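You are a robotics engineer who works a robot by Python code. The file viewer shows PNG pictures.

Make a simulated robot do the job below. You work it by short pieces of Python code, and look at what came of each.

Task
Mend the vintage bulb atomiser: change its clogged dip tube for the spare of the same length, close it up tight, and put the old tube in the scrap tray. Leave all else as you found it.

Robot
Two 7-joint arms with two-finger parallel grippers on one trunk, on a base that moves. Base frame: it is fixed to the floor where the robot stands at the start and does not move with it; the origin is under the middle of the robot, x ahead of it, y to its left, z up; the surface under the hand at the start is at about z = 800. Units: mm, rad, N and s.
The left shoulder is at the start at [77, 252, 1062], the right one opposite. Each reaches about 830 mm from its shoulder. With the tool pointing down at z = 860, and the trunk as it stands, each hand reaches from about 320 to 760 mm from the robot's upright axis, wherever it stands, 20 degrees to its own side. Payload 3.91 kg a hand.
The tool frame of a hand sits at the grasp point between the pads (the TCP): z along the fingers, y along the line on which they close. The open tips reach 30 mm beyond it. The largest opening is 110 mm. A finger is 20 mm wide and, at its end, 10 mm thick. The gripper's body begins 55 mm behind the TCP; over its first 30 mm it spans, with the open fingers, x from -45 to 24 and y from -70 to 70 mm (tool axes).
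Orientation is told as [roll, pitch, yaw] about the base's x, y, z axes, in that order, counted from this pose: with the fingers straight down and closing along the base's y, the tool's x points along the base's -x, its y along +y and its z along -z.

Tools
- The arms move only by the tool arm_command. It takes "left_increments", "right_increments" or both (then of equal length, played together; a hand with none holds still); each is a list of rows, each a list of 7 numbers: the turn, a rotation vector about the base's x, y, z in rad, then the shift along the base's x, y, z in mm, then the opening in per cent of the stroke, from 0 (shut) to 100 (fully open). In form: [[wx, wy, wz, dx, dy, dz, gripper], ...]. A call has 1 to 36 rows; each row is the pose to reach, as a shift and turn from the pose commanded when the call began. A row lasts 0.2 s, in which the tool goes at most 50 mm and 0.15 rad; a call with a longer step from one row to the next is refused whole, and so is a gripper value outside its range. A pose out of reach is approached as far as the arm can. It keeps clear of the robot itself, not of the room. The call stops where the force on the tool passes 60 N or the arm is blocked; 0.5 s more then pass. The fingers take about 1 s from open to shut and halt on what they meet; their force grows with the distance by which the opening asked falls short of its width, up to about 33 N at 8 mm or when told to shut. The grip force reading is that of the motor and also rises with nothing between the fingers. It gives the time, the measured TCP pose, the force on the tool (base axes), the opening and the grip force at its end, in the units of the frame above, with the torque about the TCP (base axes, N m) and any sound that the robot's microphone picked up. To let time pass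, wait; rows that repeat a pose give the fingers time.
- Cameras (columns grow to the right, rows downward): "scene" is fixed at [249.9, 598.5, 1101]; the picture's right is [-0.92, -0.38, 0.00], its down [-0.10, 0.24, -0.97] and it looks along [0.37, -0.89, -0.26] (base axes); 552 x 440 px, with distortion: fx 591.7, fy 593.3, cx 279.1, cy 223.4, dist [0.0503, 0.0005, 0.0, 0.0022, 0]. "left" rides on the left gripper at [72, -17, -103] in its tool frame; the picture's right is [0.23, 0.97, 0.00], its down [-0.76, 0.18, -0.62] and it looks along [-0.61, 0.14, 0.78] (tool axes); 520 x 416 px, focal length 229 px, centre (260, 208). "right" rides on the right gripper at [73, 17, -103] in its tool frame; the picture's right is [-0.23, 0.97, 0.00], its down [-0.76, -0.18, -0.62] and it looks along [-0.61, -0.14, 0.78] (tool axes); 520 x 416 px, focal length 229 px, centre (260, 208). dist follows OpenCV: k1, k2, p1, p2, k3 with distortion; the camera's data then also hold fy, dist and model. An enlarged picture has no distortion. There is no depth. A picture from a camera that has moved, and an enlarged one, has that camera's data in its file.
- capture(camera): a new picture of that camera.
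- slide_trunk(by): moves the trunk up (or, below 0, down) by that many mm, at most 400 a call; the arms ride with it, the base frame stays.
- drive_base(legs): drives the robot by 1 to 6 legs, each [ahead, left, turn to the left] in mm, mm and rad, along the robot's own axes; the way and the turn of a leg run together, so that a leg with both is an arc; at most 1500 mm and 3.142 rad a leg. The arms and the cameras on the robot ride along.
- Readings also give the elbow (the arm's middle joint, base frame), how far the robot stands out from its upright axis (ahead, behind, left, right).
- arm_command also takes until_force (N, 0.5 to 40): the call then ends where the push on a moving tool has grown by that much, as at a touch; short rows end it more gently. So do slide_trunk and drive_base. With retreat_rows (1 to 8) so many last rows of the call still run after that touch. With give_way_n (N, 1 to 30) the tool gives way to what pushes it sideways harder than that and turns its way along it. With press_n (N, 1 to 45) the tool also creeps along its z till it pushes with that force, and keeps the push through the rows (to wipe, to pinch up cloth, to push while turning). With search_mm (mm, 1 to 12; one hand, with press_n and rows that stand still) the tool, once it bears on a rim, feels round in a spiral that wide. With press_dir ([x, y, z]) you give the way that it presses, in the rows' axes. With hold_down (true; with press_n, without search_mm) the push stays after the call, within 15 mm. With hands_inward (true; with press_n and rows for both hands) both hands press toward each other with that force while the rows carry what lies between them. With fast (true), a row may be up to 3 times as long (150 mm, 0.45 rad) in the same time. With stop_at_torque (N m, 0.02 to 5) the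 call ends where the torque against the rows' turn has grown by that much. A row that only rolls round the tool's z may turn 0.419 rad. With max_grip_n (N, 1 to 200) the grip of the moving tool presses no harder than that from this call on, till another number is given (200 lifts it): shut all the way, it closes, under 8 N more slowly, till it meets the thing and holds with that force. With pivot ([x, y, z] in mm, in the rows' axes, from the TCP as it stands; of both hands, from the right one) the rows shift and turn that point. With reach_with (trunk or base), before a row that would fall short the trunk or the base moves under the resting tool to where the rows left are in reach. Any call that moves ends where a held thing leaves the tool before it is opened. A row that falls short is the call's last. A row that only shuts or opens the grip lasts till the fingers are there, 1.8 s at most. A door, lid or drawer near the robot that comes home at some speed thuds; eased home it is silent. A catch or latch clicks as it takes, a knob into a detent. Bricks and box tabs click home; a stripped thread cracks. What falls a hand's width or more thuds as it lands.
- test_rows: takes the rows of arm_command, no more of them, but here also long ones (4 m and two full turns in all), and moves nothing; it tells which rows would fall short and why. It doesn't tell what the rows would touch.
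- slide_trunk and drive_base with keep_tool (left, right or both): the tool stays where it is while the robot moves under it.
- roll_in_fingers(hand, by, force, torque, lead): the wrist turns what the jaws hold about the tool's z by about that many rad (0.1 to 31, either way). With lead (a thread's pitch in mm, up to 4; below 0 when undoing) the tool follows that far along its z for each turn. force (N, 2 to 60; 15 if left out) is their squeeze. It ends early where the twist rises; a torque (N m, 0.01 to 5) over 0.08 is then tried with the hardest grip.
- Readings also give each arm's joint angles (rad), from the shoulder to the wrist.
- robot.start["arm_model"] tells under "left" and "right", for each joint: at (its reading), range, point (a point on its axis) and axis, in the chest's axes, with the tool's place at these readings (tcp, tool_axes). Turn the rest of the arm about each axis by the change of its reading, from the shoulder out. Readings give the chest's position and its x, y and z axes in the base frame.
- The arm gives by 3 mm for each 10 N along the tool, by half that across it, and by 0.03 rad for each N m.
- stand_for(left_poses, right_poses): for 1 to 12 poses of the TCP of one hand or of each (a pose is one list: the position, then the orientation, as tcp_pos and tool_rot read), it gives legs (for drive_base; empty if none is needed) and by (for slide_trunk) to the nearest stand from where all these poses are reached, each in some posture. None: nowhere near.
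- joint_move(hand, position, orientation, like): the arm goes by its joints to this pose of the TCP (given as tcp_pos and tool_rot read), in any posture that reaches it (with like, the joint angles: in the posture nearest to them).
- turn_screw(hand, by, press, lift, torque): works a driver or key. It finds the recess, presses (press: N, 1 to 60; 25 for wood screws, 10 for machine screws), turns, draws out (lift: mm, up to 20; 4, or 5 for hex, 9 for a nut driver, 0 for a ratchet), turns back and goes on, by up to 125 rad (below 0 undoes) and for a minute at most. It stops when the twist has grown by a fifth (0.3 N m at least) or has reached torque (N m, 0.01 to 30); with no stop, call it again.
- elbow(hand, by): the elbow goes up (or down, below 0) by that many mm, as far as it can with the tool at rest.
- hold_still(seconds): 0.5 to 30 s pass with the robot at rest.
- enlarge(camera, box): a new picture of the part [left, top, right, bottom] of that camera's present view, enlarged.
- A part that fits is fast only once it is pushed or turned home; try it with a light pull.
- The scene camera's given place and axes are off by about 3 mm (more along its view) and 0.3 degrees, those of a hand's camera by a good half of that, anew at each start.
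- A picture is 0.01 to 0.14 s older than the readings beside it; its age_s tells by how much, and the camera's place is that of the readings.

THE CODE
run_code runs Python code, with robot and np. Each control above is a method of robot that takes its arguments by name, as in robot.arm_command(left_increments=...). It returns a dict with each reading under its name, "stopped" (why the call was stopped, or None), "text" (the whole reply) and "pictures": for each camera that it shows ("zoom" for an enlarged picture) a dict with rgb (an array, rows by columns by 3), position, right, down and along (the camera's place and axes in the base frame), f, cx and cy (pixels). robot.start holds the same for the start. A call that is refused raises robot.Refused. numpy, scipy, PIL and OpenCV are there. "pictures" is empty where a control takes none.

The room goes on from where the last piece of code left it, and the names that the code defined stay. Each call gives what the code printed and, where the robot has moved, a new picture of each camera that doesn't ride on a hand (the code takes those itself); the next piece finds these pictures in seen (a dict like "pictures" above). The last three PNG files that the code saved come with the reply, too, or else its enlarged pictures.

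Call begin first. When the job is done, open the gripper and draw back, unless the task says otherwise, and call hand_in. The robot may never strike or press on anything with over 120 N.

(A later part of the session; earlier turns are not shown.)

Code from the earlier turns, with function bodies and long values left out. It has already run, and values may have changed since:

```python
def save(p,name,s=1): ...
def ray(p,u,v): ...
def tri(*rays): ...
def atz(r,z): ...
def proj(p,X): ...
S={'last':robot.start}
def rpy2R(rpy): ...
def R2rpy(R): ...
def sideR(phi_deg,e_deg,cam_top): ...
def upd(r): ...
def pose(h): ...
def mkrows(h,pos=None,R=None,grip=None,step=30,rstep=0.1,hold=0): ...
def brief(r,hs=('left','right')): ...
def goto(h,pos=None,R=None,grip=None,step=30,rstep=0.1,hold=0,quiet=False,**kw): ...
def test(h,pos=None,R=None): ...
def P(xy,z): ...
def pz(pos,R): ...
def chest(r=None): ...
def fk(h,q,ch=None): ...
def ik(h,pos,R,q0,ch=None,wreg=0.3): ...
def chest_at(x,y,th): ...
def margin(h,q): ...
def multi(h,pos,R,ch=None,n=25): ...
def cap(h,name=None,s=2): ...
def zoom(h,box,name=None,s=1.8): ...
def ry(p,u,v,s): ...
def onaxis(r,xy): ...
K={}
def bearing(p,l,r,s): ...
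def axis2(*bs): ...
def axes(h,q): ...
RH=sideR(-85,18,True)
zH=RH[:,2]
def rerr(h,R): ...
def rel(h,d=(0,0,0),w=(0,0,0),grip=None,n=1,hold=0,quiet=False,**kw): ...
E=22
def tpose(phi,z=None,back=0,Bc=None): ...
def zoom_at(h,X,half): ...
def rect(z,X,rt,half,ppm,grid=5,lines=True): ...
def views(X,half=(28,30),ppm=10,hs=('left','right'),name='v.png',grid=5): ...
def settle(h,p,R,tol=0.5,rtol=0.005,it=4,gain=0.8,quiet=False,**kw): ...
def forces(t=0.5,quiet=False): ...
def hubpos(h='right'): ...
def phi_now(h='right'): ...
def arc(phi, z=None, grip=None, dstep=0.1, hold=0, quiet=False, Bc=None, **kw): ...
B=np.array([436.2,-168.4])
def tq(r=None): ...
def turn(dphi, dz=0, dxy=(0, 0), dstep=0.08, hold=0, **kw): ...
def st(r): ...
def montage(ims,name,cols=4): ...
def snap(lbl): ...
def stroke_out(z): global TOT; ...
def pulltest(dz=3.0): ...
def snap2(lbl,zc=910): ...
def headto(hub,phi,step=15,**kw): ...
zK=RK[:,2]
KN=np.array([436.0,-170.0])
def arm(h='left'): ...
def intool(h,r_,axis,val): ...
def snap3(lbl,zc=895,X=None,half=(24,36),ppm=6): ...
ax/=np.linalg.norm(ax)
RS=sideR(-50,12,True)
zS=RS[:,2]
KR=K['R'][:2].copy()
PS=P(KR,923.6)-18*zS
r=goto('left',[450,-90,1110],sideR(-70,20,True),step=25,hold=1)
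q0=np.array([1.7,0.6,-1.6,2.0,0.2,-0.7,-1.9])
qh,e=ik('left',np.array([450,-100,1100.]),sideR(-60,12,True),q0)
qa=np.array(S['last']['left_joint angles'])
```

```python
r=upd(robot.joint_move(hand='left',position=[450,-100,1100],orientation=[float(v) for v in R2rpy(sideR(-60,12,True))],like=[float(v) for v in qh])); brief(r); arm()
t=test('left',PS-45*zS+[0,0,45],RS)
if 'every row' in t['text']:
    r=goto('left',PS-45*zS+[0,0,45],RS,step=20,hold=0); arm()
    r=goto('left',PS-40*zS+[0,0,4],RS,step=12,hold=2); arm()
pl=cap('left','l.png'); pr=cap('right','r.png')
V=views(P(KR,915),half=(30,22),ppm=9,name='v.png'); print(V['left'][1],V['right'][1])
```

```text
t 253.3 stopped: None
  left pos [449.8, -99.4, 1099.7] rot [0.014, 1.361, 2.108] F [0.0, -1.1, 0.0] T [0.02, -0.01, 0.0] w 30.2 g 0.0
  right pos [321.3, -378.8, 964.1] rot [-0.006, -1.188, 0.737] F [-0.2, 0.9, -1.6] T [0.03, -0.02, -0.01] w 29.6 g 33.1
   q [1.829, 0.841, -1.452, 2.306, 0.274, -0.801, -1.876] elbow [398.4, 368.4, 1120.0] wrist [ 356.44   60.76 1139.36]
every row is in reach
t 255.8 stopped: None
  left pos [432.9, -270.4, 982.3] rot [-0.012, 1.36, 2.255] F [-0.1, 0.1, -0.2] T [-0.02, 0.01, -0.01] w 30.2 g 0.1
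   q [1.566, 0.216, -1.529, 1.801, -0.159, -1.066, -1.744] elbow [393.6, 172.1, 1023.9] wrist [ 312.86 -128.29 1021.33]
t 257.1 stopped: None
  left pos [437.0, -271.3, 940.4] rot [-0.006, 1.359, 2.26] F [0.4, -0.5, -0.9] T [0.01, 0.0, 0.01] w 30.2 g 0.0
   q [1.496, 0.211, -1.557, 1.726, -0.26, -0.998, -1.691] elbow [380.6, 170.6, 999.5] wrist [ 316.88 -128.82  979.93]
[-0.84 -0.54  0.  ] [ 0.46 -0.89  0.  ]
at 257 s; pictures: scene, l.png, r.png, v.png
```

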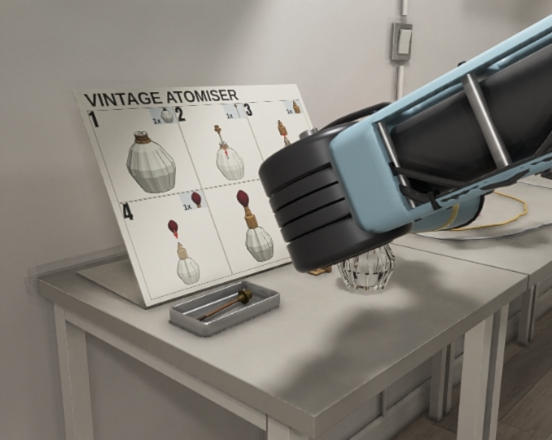

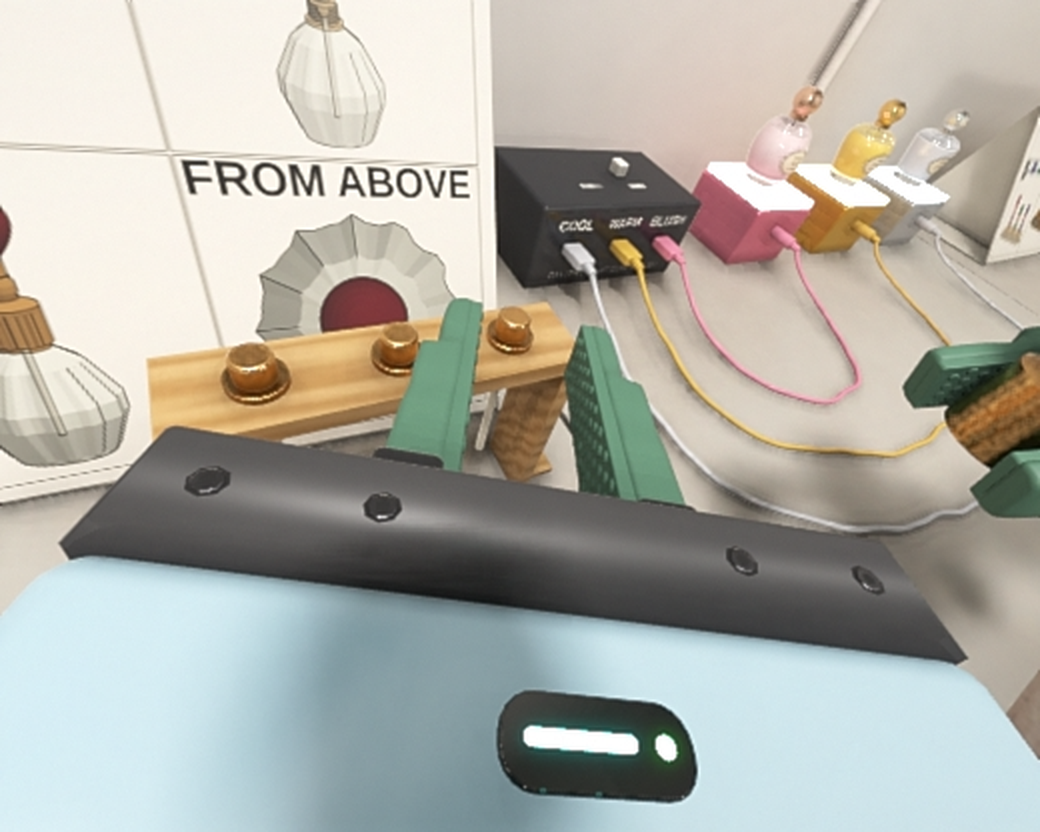

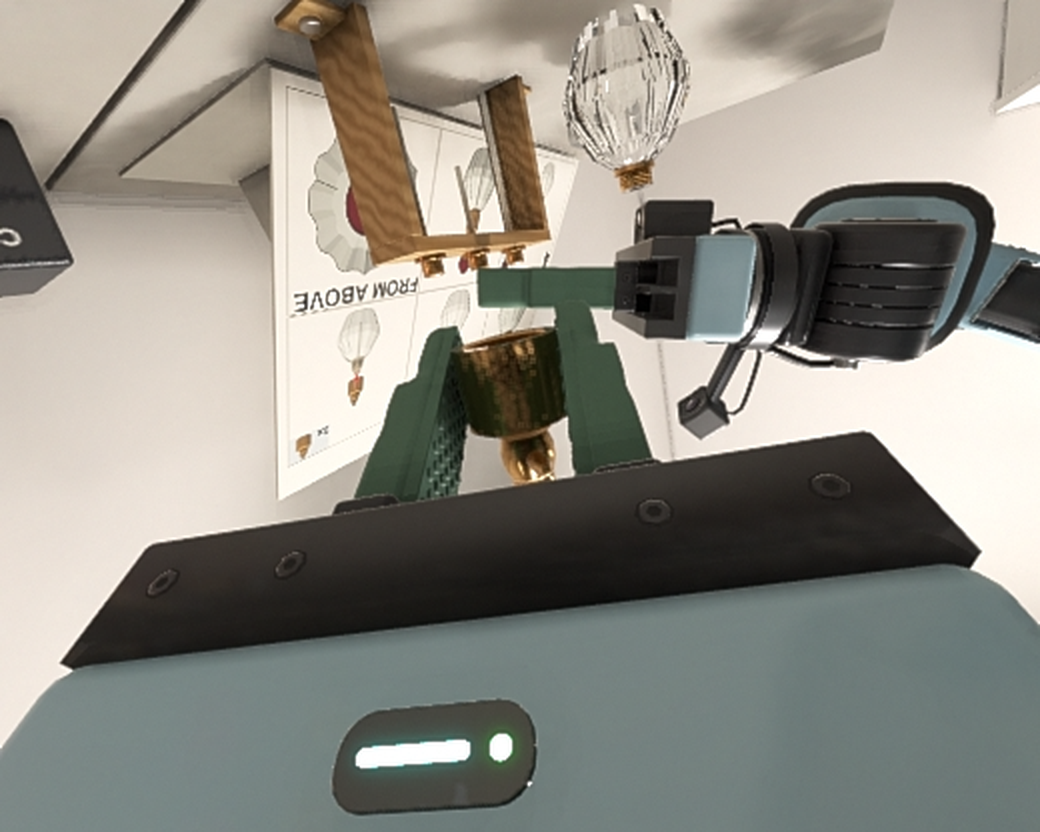

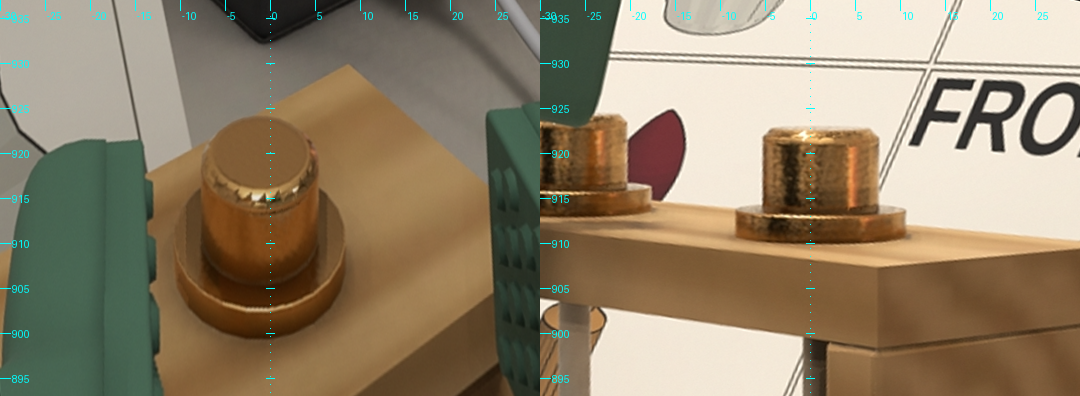

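```python
yS=RS[:,1]
r=goto('left',PS-3.5*yS+[0,0,4],RS,step=10,hold=2,until_force=4); print(rerr('left',RS)*1000)
V=views(P(KR,918),half=(30,22),ppm=9,name='v.png'); print(V['left'][1],V['right'][1],yS)
zl=zoom('left',[215,135,315,215],'z.png',1.8)
```

```text
t 259.4 stopped: None
  left pos [465.5, -300.3, 930.6] rot [-0.001, 1.366, 2.271] F [-0.4, -0.4, 0.2] T [0.02, 0.02, 0.04] w 30.2 g 0.0
[ 3.42  3.15 -3.05]
[-0.88 -0.48  0.  ] [ 0.46 -0.89  0.  ] [-0.77 -0.64  0.  ]
at 259 s; pictures: scene, v.png, z.png
```

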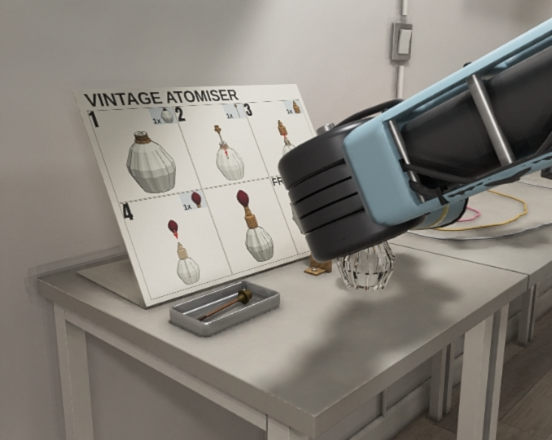

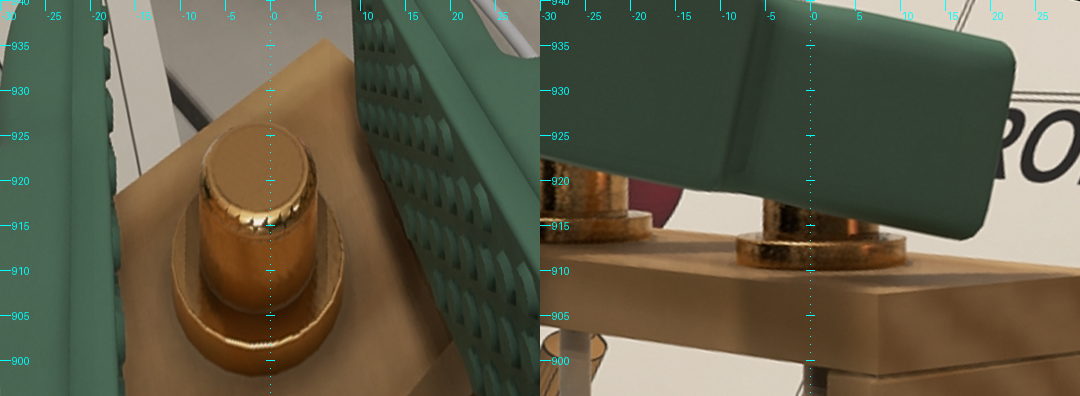

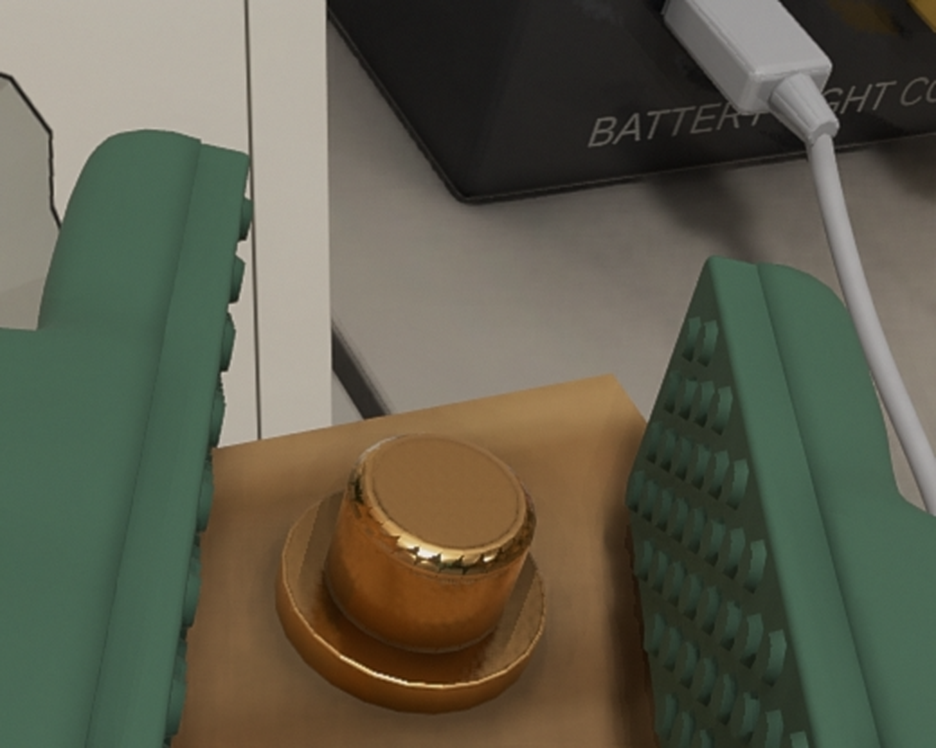

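```python
rel('left',0.3*yS+[0,0,-1.8],hold=2)
rel('left',grip=7,hold=3); forces()
ims=[snap3('grip',905,KR)]
for d in (4,14):
    r=rel('left',(0,0,d),n=3,hold=1); ims.append(snap3(str(d),905,KR))
    if np.linalg.norm(r['left_contact_force'])>2.5: break
montage(ims,'m.png'); zl=zoom('left',[215,135,315,215],'z.png',1.4)
```

```text
t 260.0 stopped: None
  left pos [466.0, -300.6, 928.9] rot [-0.001, 1.366, 2.271] F [-0.7, 0.6, 0.4] T [-0.01, -0.01, 0.04] w 30.2 g 0.0
t 261.4 stopped: None
  left pos [465.8, -300.8, 928.9] rot [-0.001, 1.366, 2.271] F [0.7, 0.1, 0.6] T [0.03, -0.01, -0.04] w 11.9 g 15.4
   left pos [465.8, -300.8, 928.9] F [-0.06 -0.1   0.44] T [-0.01, 0.01, 0.01] w 11.9
   right pos [321.3, -378.8, 964.1] F [ 0.3  -0.34 -0.52] T [0.02, -0.02, -0.02] w 29.6
t 262.8 stopped: None
  left pos [466.0, -301.4, 931.9] rot [-0.001, 1.365, 2.271] F [0.4, -0.1, 0.7] T [0.01, -0.01, 0.0] w 11.9 g 15.8
t 263.8 stopped: None
  left pos [464.4, -300.3, 946.7] rot [-0.001, 1.365, 2.271] F [0.2, 0.2, -0.7] T [-0.01, 0.03, 0.0] w 11.9 g 16.8
at 264 s; pictures: scene, m.png, z.png
```

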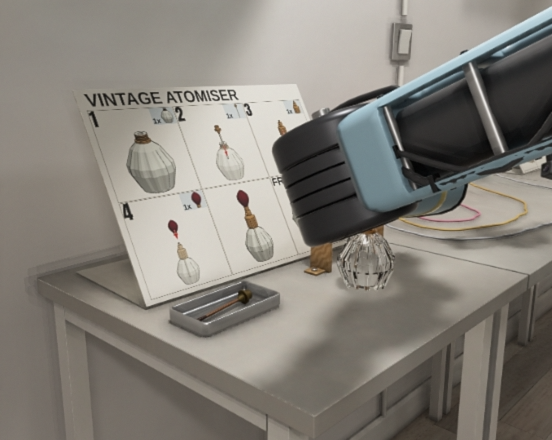

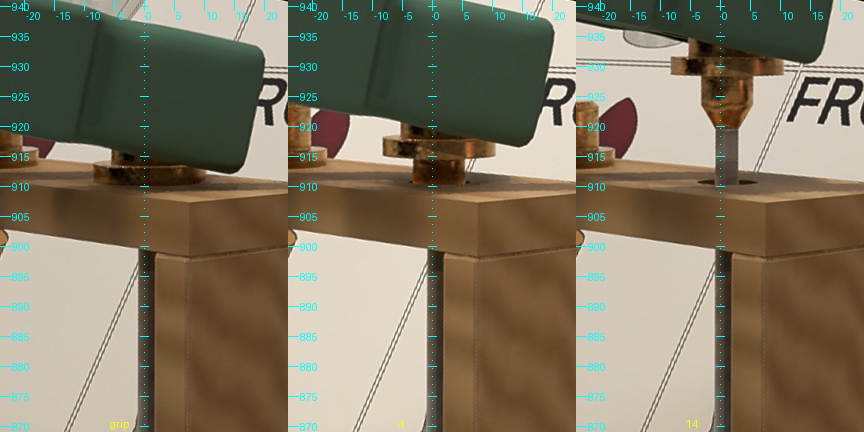

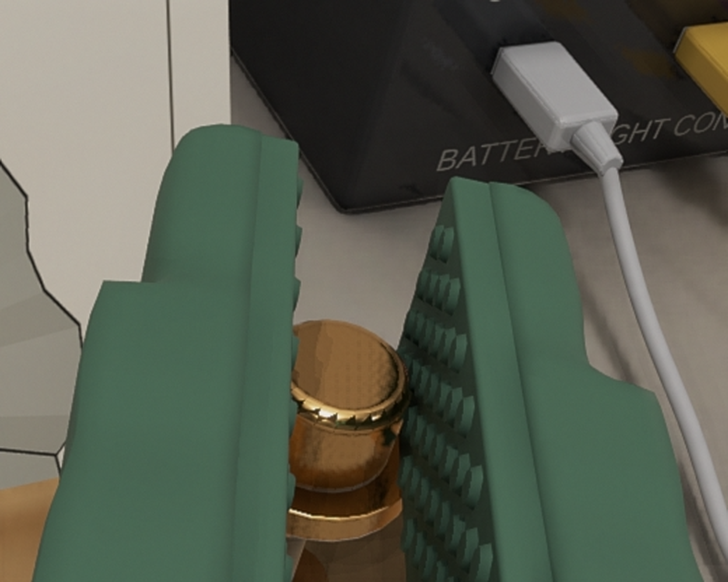

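```python
r=rel('left',(0,0,40),n=6,hold=0)
r=rel('left',(0,0,45),n=6,hold=1)
V=views(P(KR,945),half=(30,45),ppm=7,hs=('right',),name='v0.png')
RI=sideR(-75,12,True); zI=RI[:,2]
NK=np.array([437.0,-169.5])
PI=P(NK,1004)-17*zI
t=test('left',PI+[0,0,25],RI)
if 'every row' in t['text']:
    goto('left',PI+[0,0,25],RI,step=15,rstep=0.06); goto('left',PI,RI,step=8,hold=2); arm()
headto([350,-275,935],28)
V=views(P(NK,905),half=(25,25),ppm=10,hs=('scene','right'),name='v.png'); print(V['scene'][1],V['right'][1])
```

```text
t 265.3 stopped: None
  left pos [465.0, -300.5, 986.1] rot [-0.004, 1.367, 2.266] F [0.2, 0.2, -0.1] T [0.0, -0.03, 0.0] w 11.9 g 16.3
t 266.8 stopped: None
  left pos [465.9, -299.8, 1032.1] rot [0.001, 1.365, 2.271] F [0.4, -0.5, -0.3] T [-0.01, 0.02, 0.03] w 11.9 g 16.4
every row is in reach
t 269.4 stopped: None
  left pos [430.8, -153.4, 1033.3] rot [-0.013, 1.361, 1.828] F [0.0, -0.1, -0.6] T [-0.02, 0.0, -0.01] w 11.9 g 16.2
t 270.7 stopped: None
  left pos [434.5, -154.4, 1005.3] rot [0.021, 1.362, 1.851] F [-0.3, -0.2, 0.5] T [0.0, -0.01, -0.02] w 11.9 g 16.5
   q [1.676, 0.724, -1.559, 2.082, 0.07, -0.428, -1.895] elbow [402.0, 333.4, 1071.6] wrist [ 385.88   26.62 1045.6 ]
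t 273.1 stopped: None
  right pos [343.2, -278.5, 939.1] rot [-0.004, -1.187, 0.487] F [0.9, -0.1, -0.9] T [-0.01, -0.01, 0.0] w 29.6 g 32.6
[-0.97 -0.24  0.  ] [ 0.58 -0.81  0.  ]
at 273 s; pictures: scene, v0.png, v.png
```

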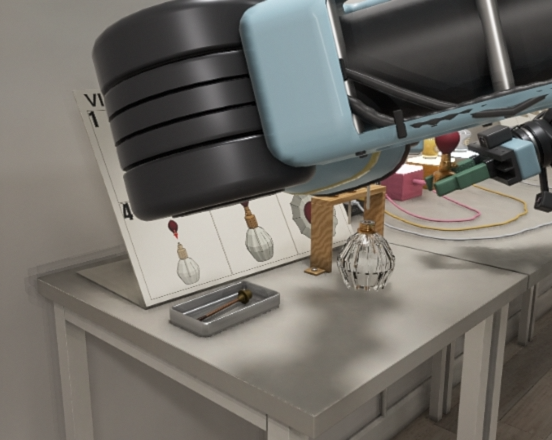

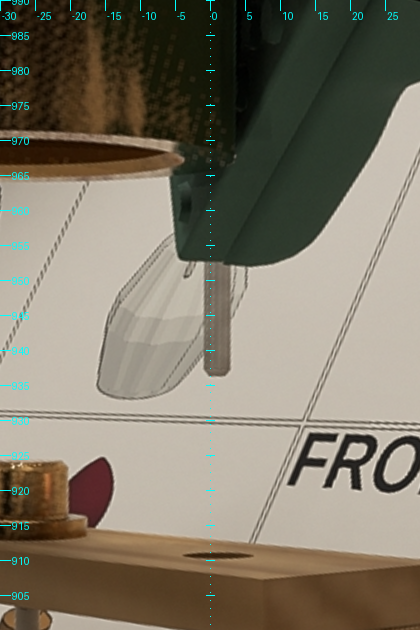

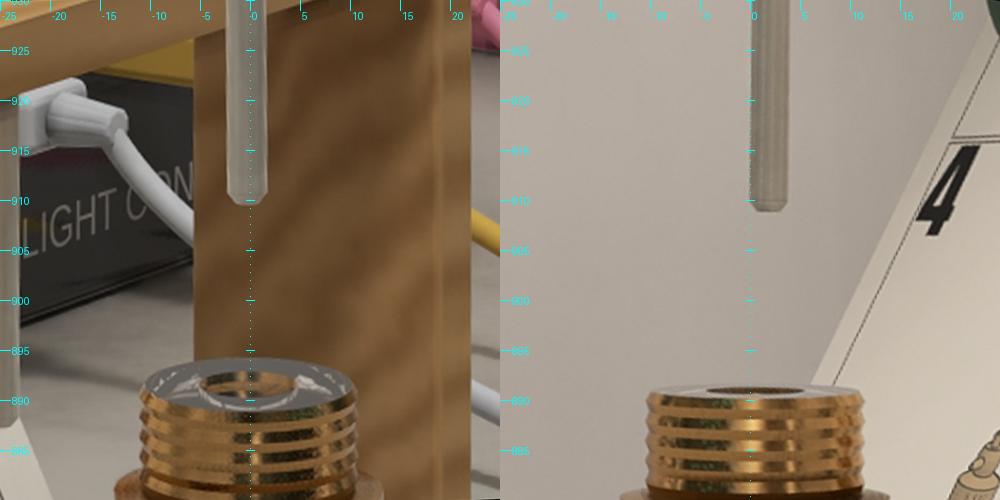

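```python
r=rel('left',(-0.5,1.2,-13),n=3,hold=1)
a=views(P(NK,900),half=(20,18),ppm=10,hs=('scene','right'),name=None)['im']
r=rel('left',(0,0,-14),n=5,hold=1,until_force=2)
b=views(P(NK,900),half=(20,18),ppm=10,hs=('scene','right'),name=None)['im']
montage([a,b],'m.png',cols=1)
```

```text
t 274.1 stopped: None
  left pos [434.1, -154.2, 993.9] rot [0.022, 1.362, 1.853] F [0.0, -0.6, -0.1] T [-0.02, -0.01, 0.03] w 11.9 g 16.5
t 275.5 stopped: None
  left pos [433.9, -153.2, 979.2] rot [0.024, 1.362, 1.855] F [0.4, -0.6, 0.2] T [-0.01, -0.02, 0.02] w 11.9 g 16.0
at 276 s; pictures: scene, m.png
```

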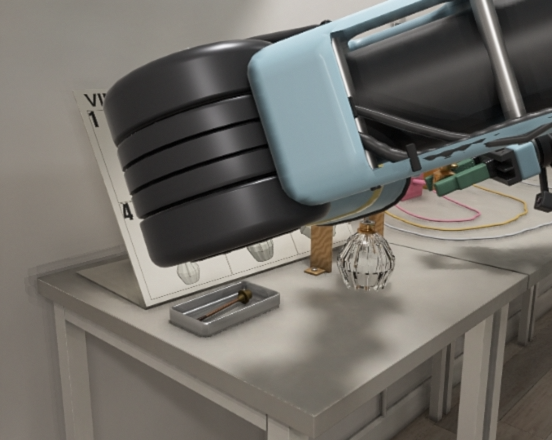

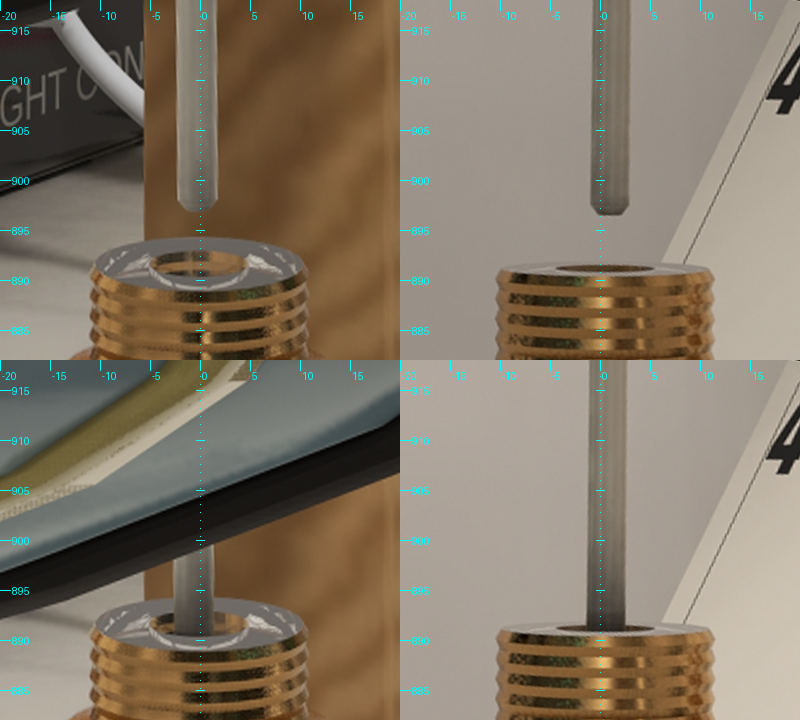

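```python
r=rel('left',(0,0,-56),n=10,hold=1,until_force=2); arm()
V=views(P(NK,900),half=(22,20),ppm=10,hs=('left','right'),name='v.png')
```

```text
t 278.1 stopped: None
  left pos [432.8, -153.6, 923.7] rot [0.024, 1.361, 1.856] F [-0.7, 0.2, -0.2] T [-0.03, -0.03, -0.01] w 11.9 g 16.4
   q [1.412, 0.686, -1.485, 1.957, -0.162, -0.33, -1.883] elbow [378.0, 332.7, 1009.6] wrist [385.86  25.67 963.7 ]
at 278 s; pictures: scene, v.png
```

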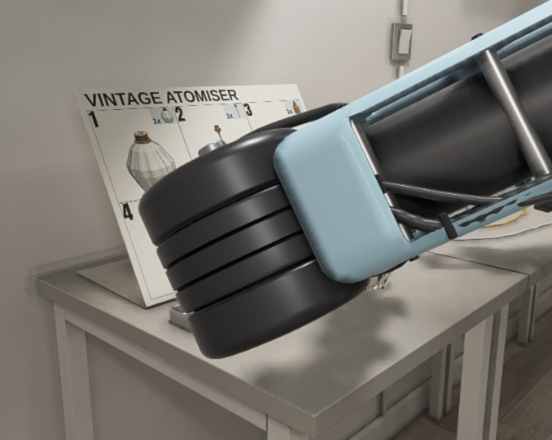

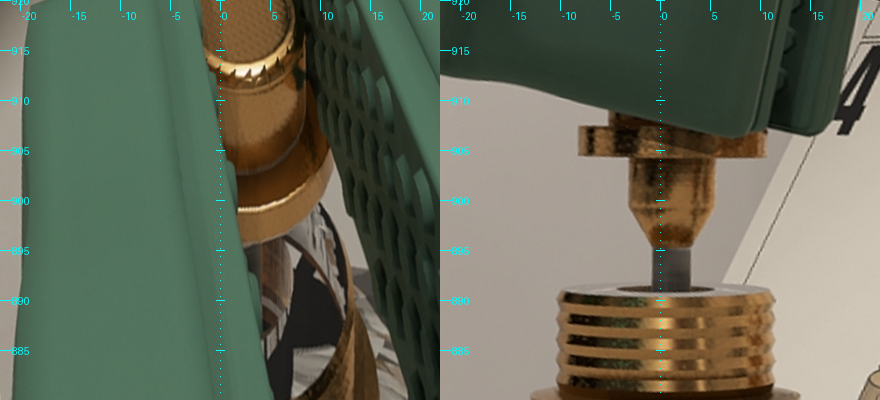

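```python
r=rel('left',(-0.3,0.3,-11),n=6,hold=1,until_force=2)
a=snap3('a',900,NK,half=(22,20),ppm=10)
r=rel('left',(0,0,-3),n=4,hold=1,until_force=2); forces()
b=snap3('b',900,NK,half=(22,20),ppm=10)
montage([a,b],'m.png')
```

```text
t 279.7 stopped: None
  left pos [432.1, -152.9, 911.7] rot [0.026, 1.361, 1.857] F [0.1, 0.2, -0.3] T [0.02, 0.0, 0.0] w 11.9 g 15.9
t 281.3 stopped: stopped in row 5 (left hand): the force on the tool changed by as much as was asked; the commanded pose now lies on the row's line, as far along as the tool got
  left pos [432.8, -152.8, 911.6] rot [0.022, 1.362, 1.854] F [0.0, -0.2, 1.2] T [-0.03, 0.01, -0.01] w 11.9 g 15.9
   left pos [432.8, -152.8, 911.6] F [0.23 0.   0.62] T [-0.02, 0.03, 0.02] w 11.9
   right pos [343.2, -278.4, 939.0] F [ 0.1   0.07 -0.62] T [-0.03, -0.02, -0.02] w 29.6
at 282 s; pictures: scene, m.png
```

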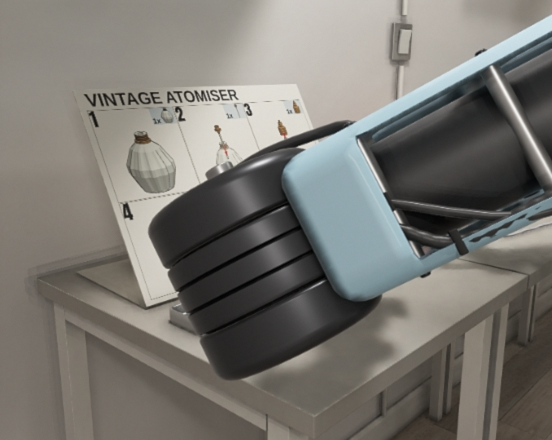

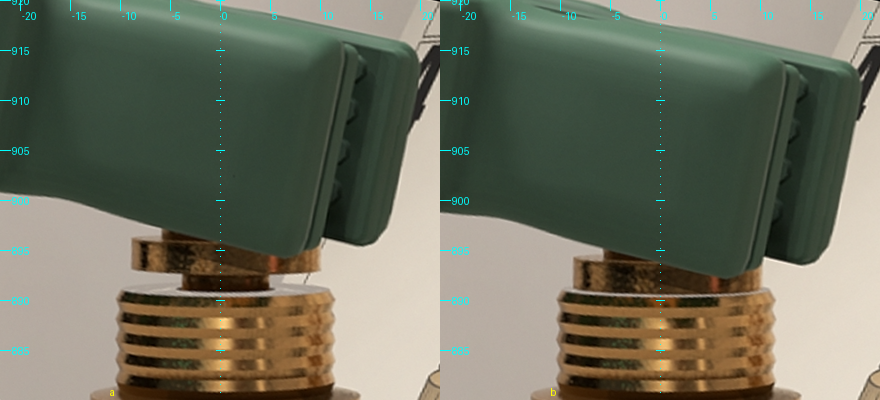

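```python
rel('left',grip=30,hold=2)
rel('left',-45*zI+[0,0,4],n=4,hold=0)
V=views(P(NK,892),half=(22,20),ppm=10,hs=('left','right'),name='v.png')
rel('left',grip=88,hold=1)
PH2=P([436.6,-169.8],837.5)-10*zH
goto('left',PH2-55*zH+[0,0,12],RH,step=12,rstep=0.05,hold=1); arm()
if S['last']['left_elbow'][2]<1025:
    r=upd(robot.elbow(hand='left',by=float(1045-S['last']['left_elbow'][2]))); arm()
pl=cap('left','l.png'); pr=cap('right','r.png')
```

```text
t 282.8 stopped: None
  left pos [432.8, -152.8, 911.6] rot [0.022, 1.362, 1.856] F [-0.2, 0.9, -0.3] T [0.03, -0.03, 0.0] w 33.1 g 0.0
t 283.9 stopped: None
  left pos [421.0, -109.7, 924.5] rot [0.022, 1.362, 1.854] F [0.0, 0.1, -0.1] T [0.02, -0.01, 0.01] w 33.1 g 0.1
t 285.2 stopped: None
  left pos [421.2, -109.9, 924.5] rot [0.024, 1.362, 1.856] F [0.7, 0.6, 1.0] T [-0.01, 0.0, 0.01] w 96.8 g 0.0
t 286.7 stopped: None
  left pos [431.2, -110.2, 869.0] rot [-0.012, 1.26, 1.652] F [0.2, 0.2, -0.4] T [0.01, -0.02, 0.03] w 96.8 g 0.1
   q [1.482, 0.784, -1.646, 1.871, -0.161, -0.045, -1.899] elbow [374.4, 358.6, 1030.9] wrist [416.08  70.53 927.24]
at 287 s; pictures: scene, v.png, l.png, r.png
```

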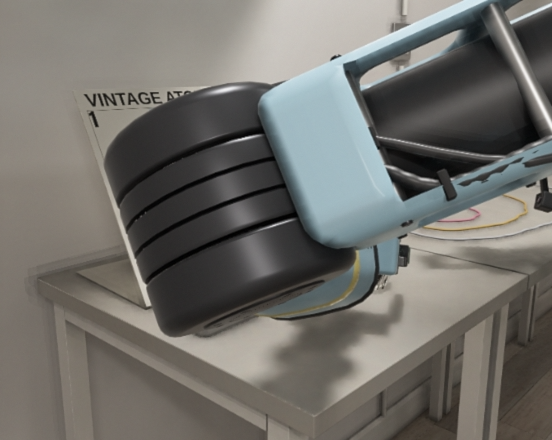

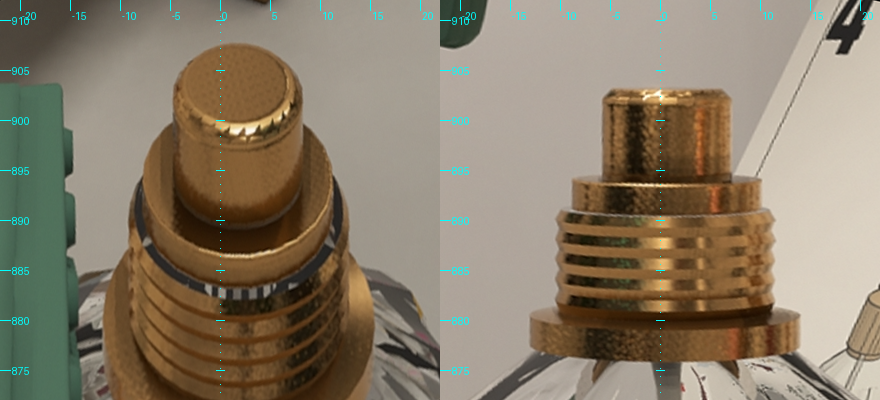

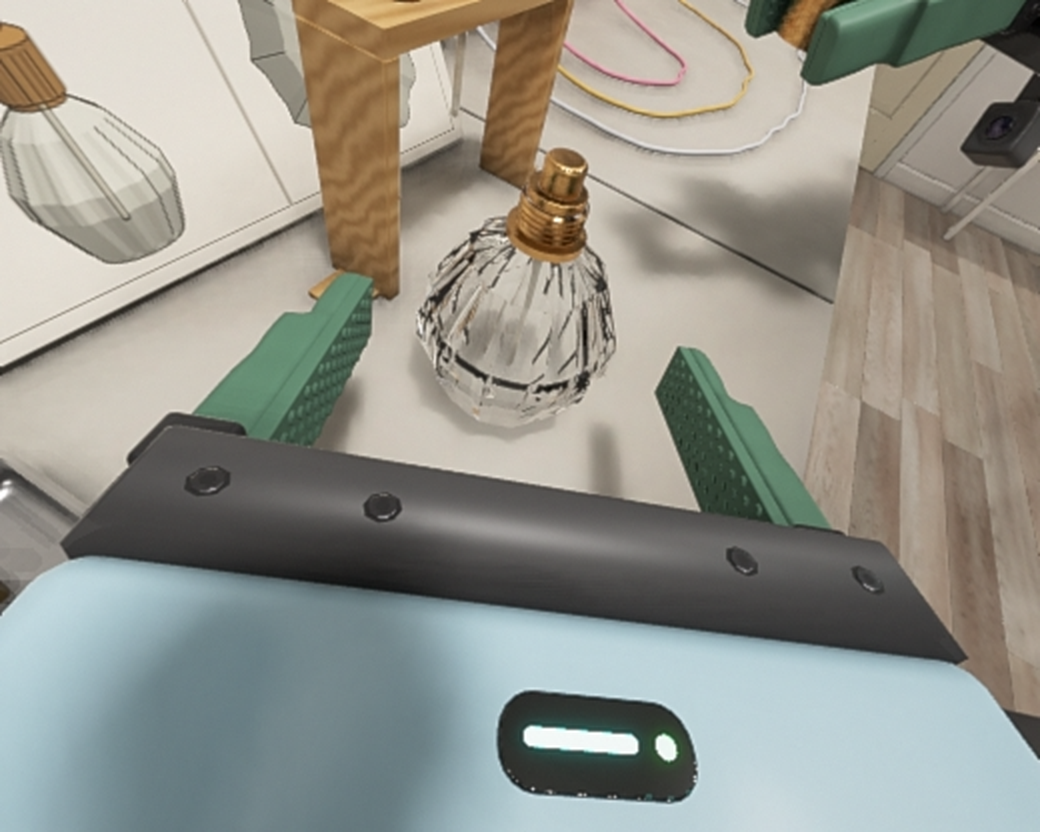

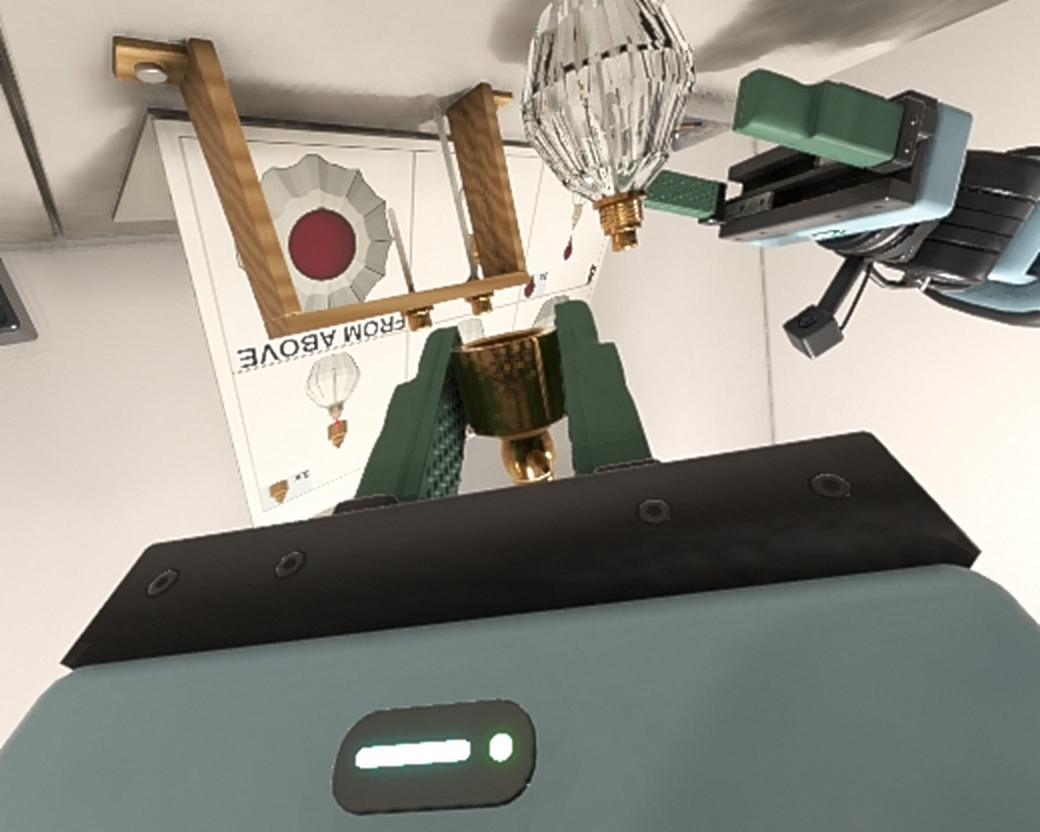

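```python
r=goto('left',PH2,RH,step=10,hold=2,until_force=4); arm()
print(settle('left',PH2,RH,tol=1.2,rtol=0.008,it=2,gain=0.6))
r=rel('left',grip=75,hold=2)
r=rel('left',grip=70,hold=2)
r=rel('left',grip=0,hold=2); forces()
V=views(P(B,892),half=(22,20),ppm=10,hs=('left','right'),name='v.png'); pl=cap('left','l.png')
```

```text
t 289.6 stopped: None
  left pos [436.2, -160.7, 840.0] rot [0.001, 1.251, 1.652] F [0.2, 0.1, -0.2] T [0.03, 0.02, -0.01] w 96.8 g 0.2
   q [1.456, 0.614, -1.641, 1.696, -0.178, -0.038, -1.892] elbow [381.9, 304.7, 1007.4] wrist [422.67  19.58 901.51]
   res [-1.63 -1.43 -0.51] [-3.57 -0.93  7.96]
   res [ 1.67 -1.33  0.59] [ 2.14  2.66 -3.55]
[ 1.67 -1.33  0.59]
t 292.0 stopped: None
  left pos [434.2, -159.0, 840.0] rot [-0.008, 1.259, 1.654] F [-0.2, 0.1, -0.2] T [0.01, -0.01, 0.0] w 82.6 g 0.1
t 293.0 stopped: None
  left pos [434.3, -159.0, 840.1] rot [-0.01, 1.259, 1.654] F [-0.1, 0.6, 0.3] T [0.01, -0.01, 0.0] w 77.2 g 2.1
t 294.4 stopped: None
  left pos [434.4, -159.0, 840.0] rot [0.004, 1.261, 1.662] F [0.9, -0.4, -0.2] T [0.04, -0.01, 0.0] w 77.2 g 32.1
   left pos [434.4, -159.0, 840.0] F [-0.14  0.09  0.29] T [0.01, -0.01, 0.02] w 77.2
   right pos [343.3, -278.4, 938.9] F [ 0.34 -0.19 -0.41] T [-0.02, 0.03, 0.0] w 29.6
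at 295 s; pictures: scene, v.png, l.png
```

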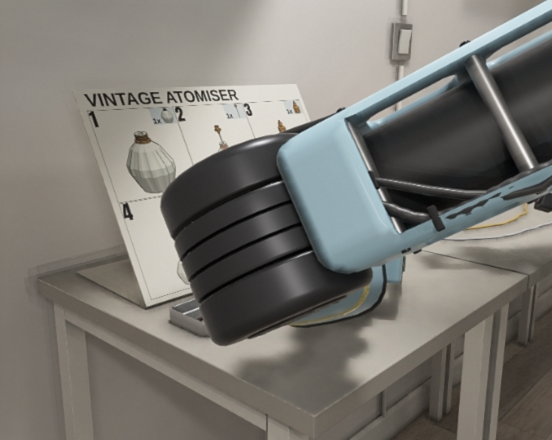

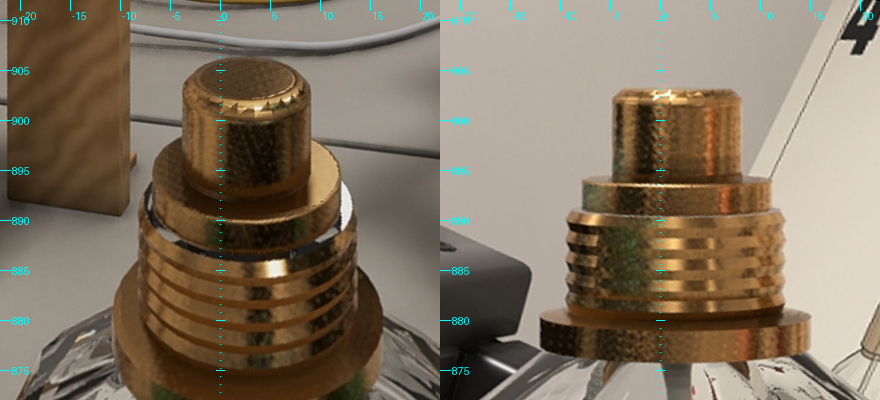

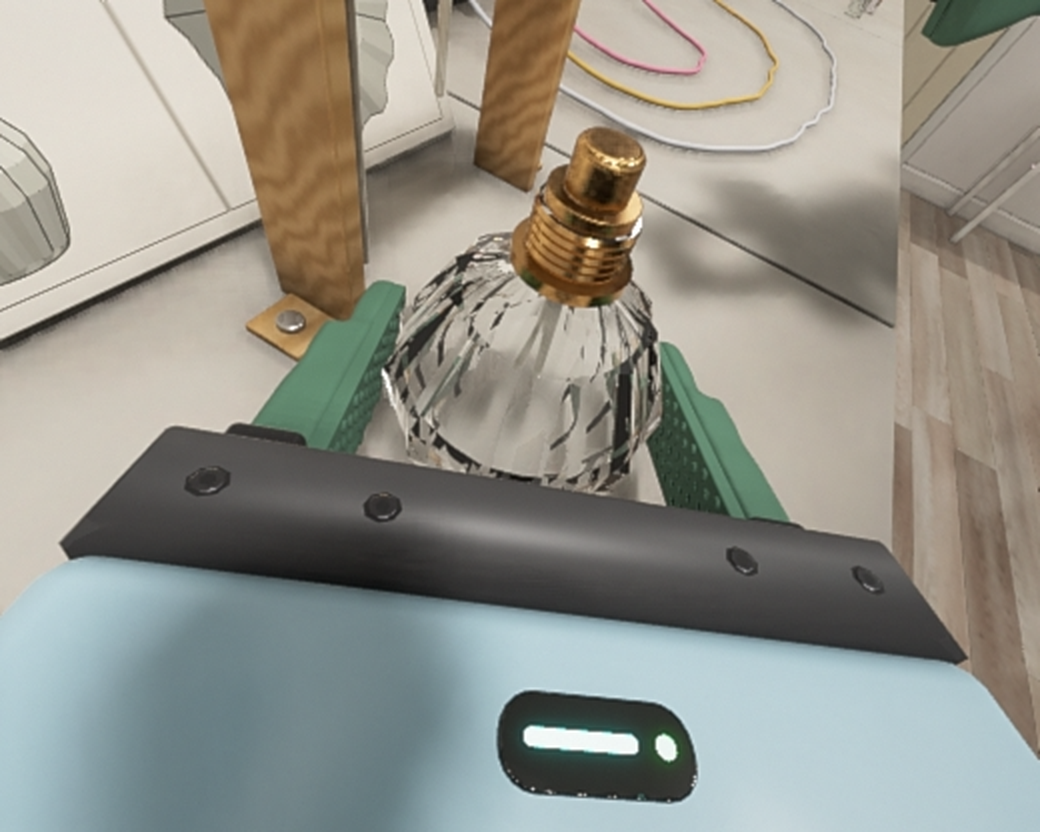

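```python
headto([405,-215,932],56)
headto([435,-168.4,928],56,step=10)
r=rel('right',(0,0,-8),n=2,hold=2); st(r); print(rerr('right',sideR(56,E,False))*1000)
V=views(P(B,900),half=(24,26),ppm=10,name='v.png'); print(V['left'][1],V['right'][1])
```

```text
t 297.4 stopped: None
  right pos [402.0, -220.4, 934.0] rot [-0.009, -1.185, 0.984] F [-0.2, -0.2, 0.2] T [-0.02, 0.0, 0.0] w 29.5 g 33.4
t 299.1 stopped: None
  right pos [429.9, -174.9, 931.3] rot [0.014, -1.193, 0.961] F [0.9, 0.7, -0.6] T [-0.01, -0.02, -0.01] w 29.5 g 33.0
t 300.0 stopped: None
  right pos [429.9, -175.1, 923.0] rot [0.011, -1.193, 0.967] F [1.1, 0.6, -0.4] T [-0.02, 0.01, 0.01] w 29.5 g 33.0
phi 56.1 hub [ 434.05 -168.93  920.05] F [1.1, 0.6, -0.4] tq [0.014, -0.022] w 29.5 77.2 None []
[-7.41  0.1   0.17]
[-0.99  0.1   0.  ] [ 0.74 -0.68  0.  ]
at 300 s; pictures: scene, v.png
```

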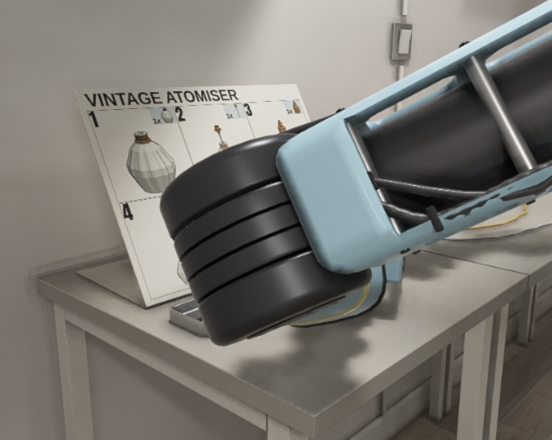

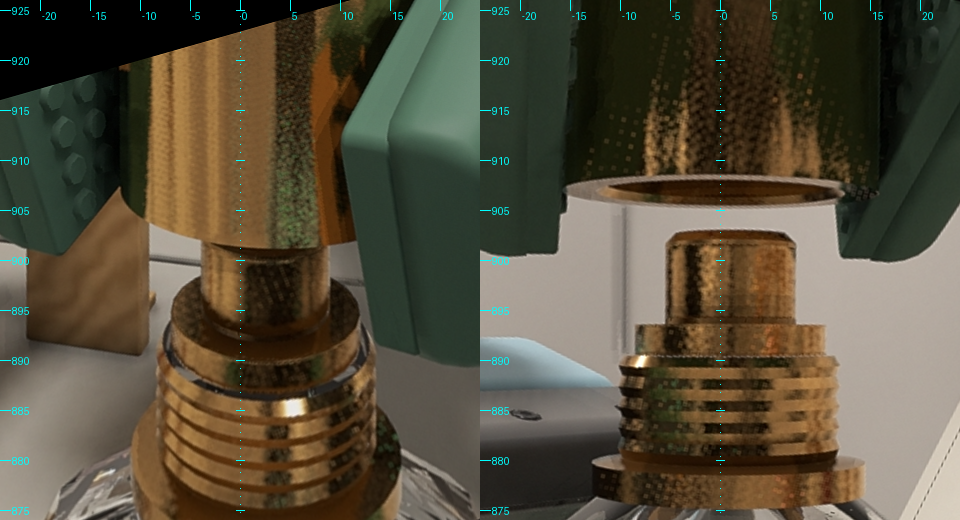

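```python
r=rel('right',(1.0,0.2,-6),w=(-0.005,0,0),n=2,hold=1); 
r=rel('right',(0,0,-7),n=3,hold=2); st(r); print(rerr('right',sideR(56,E,False))*1000)
V=views(P(B,895),half=(24,22),ppm=10,name='v.png')
```

```text
t 300.7 stopped: None
  right pos [431.0, -174.0, 917.0] rot [-0.007, -1.187, 0.983] F [-0.1, 0.2, -0.7] T [-0.02, 0.0, 0.0] w 29.5 g 32.8
t 301.8 stopped: None
  right pos [431.0, -174.7, 909.0] rot [-0.007, -1.187, 0.983] F [-0.5, -0.5, -1.7] T [0.0, 0.02, 0.01] w 29.5 g 32.8
phi 55.9 hub [ 435.16 -168.56  906.  ] F [-0.5, -0.5, -1.7] tq [0.009, 0.007] w 29.5 77.2 None []
[1.31 2.28 0.87]
at 302 s; pictures: scene, v.png
```

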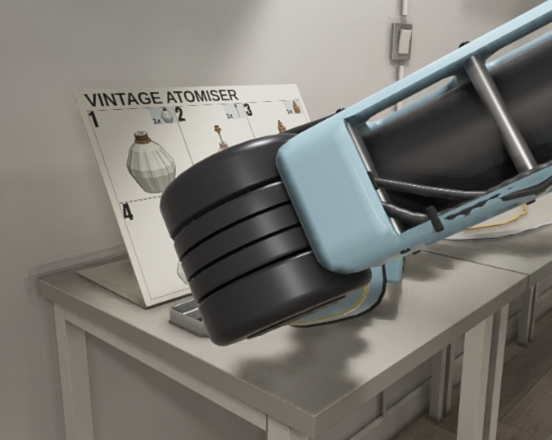

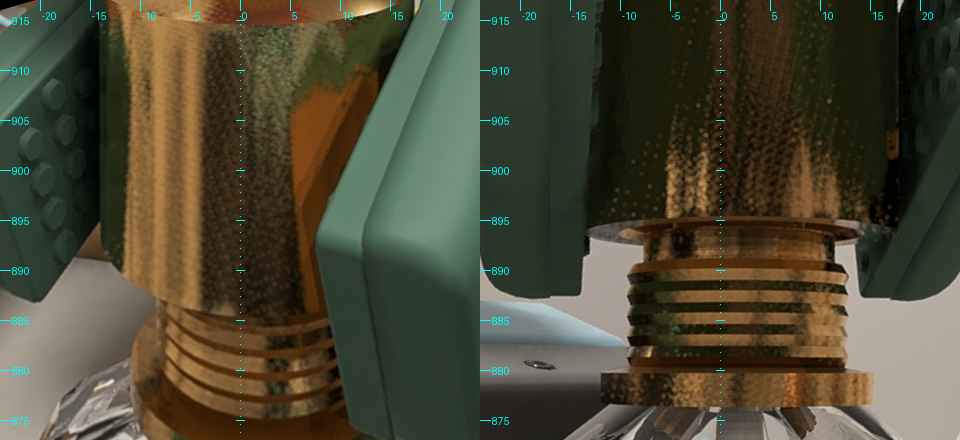

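```python
r=rel('right',(-0.8,-0.3,-1),hold=2,quiet=True); st(r)
a=views(P(B,893),half=(22,18),ppm=10,name=None)['im']
for i in range(5):
    r=rel('right',(0,0,-2),hold=1,quiet=True); f=forces(quiet=True); print(hubpos(),f['right'],f['left'],[l for l in r['text'].split('\n') if 'sound' in l.lower()])
    if f['right'][2]>1.5: break
b=views(P(B,893),half=(22,18),ppm=10,name=None)['im']
montage([a,b],'m.png',cols=1)
```

```text
phi 55.9 hub [ 434.56 -169.76  904.7 ] F [0.4, 0.1, -0.5] tq [-0.018, -0.002] w 29.5 77.2 None []
[ 435.17 -167.77  904.  ] [ 0.51 -0.33 -0.69] [-0.03 -0.76  0.24] []
[ 434.87 -167.86  903.32] [ 0.25 -0.07  2.76] [ 0.76 -0.57  0.24] []
at 305 s; pictures: scene, m.png
```

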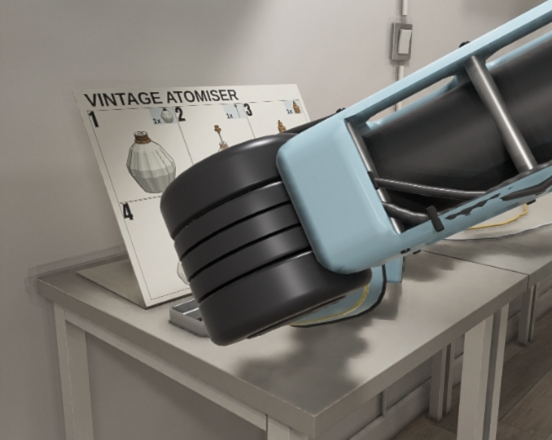

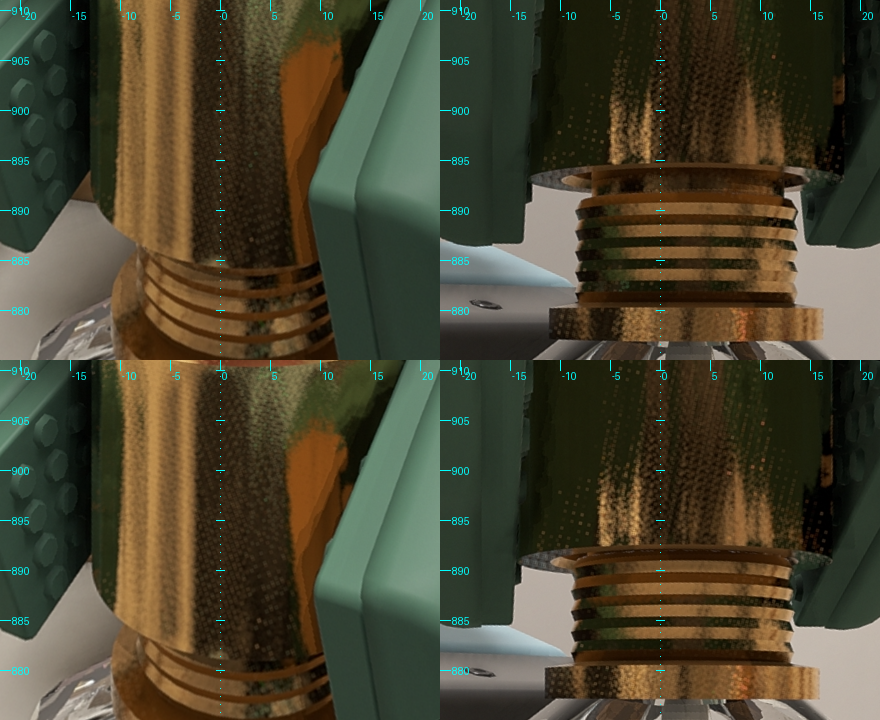

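```python
ims=[]
for i in range(3):
    r=rel('right',(0.4,-0.45,0),hold=1,quiet=True); f=forces(quiet=True); print(hubpos(),f['right'],f['left'])
    ims.append(views(P(B,890),half=(22,14),ppm=10,name=None)['im'])
    if f['right'][2]<0.8: break
montage(ims,'m.png',cols=1)
```

```text
[ 435.27 -168.35  903.33] [-0.69  0.23  3.84] [ 0.9  -0.42  0.18]
[ 435.87 -169.15  903.53] [-0.48  0.59  4.09] [ 1.45 -0.69  0.16]
[ 434.95 -170.25  901.5 ] [-1.23 -0.32 -1.11] [ 0.43 -0.17  0.24]
at 308 s; pictures: scene, m.png
```

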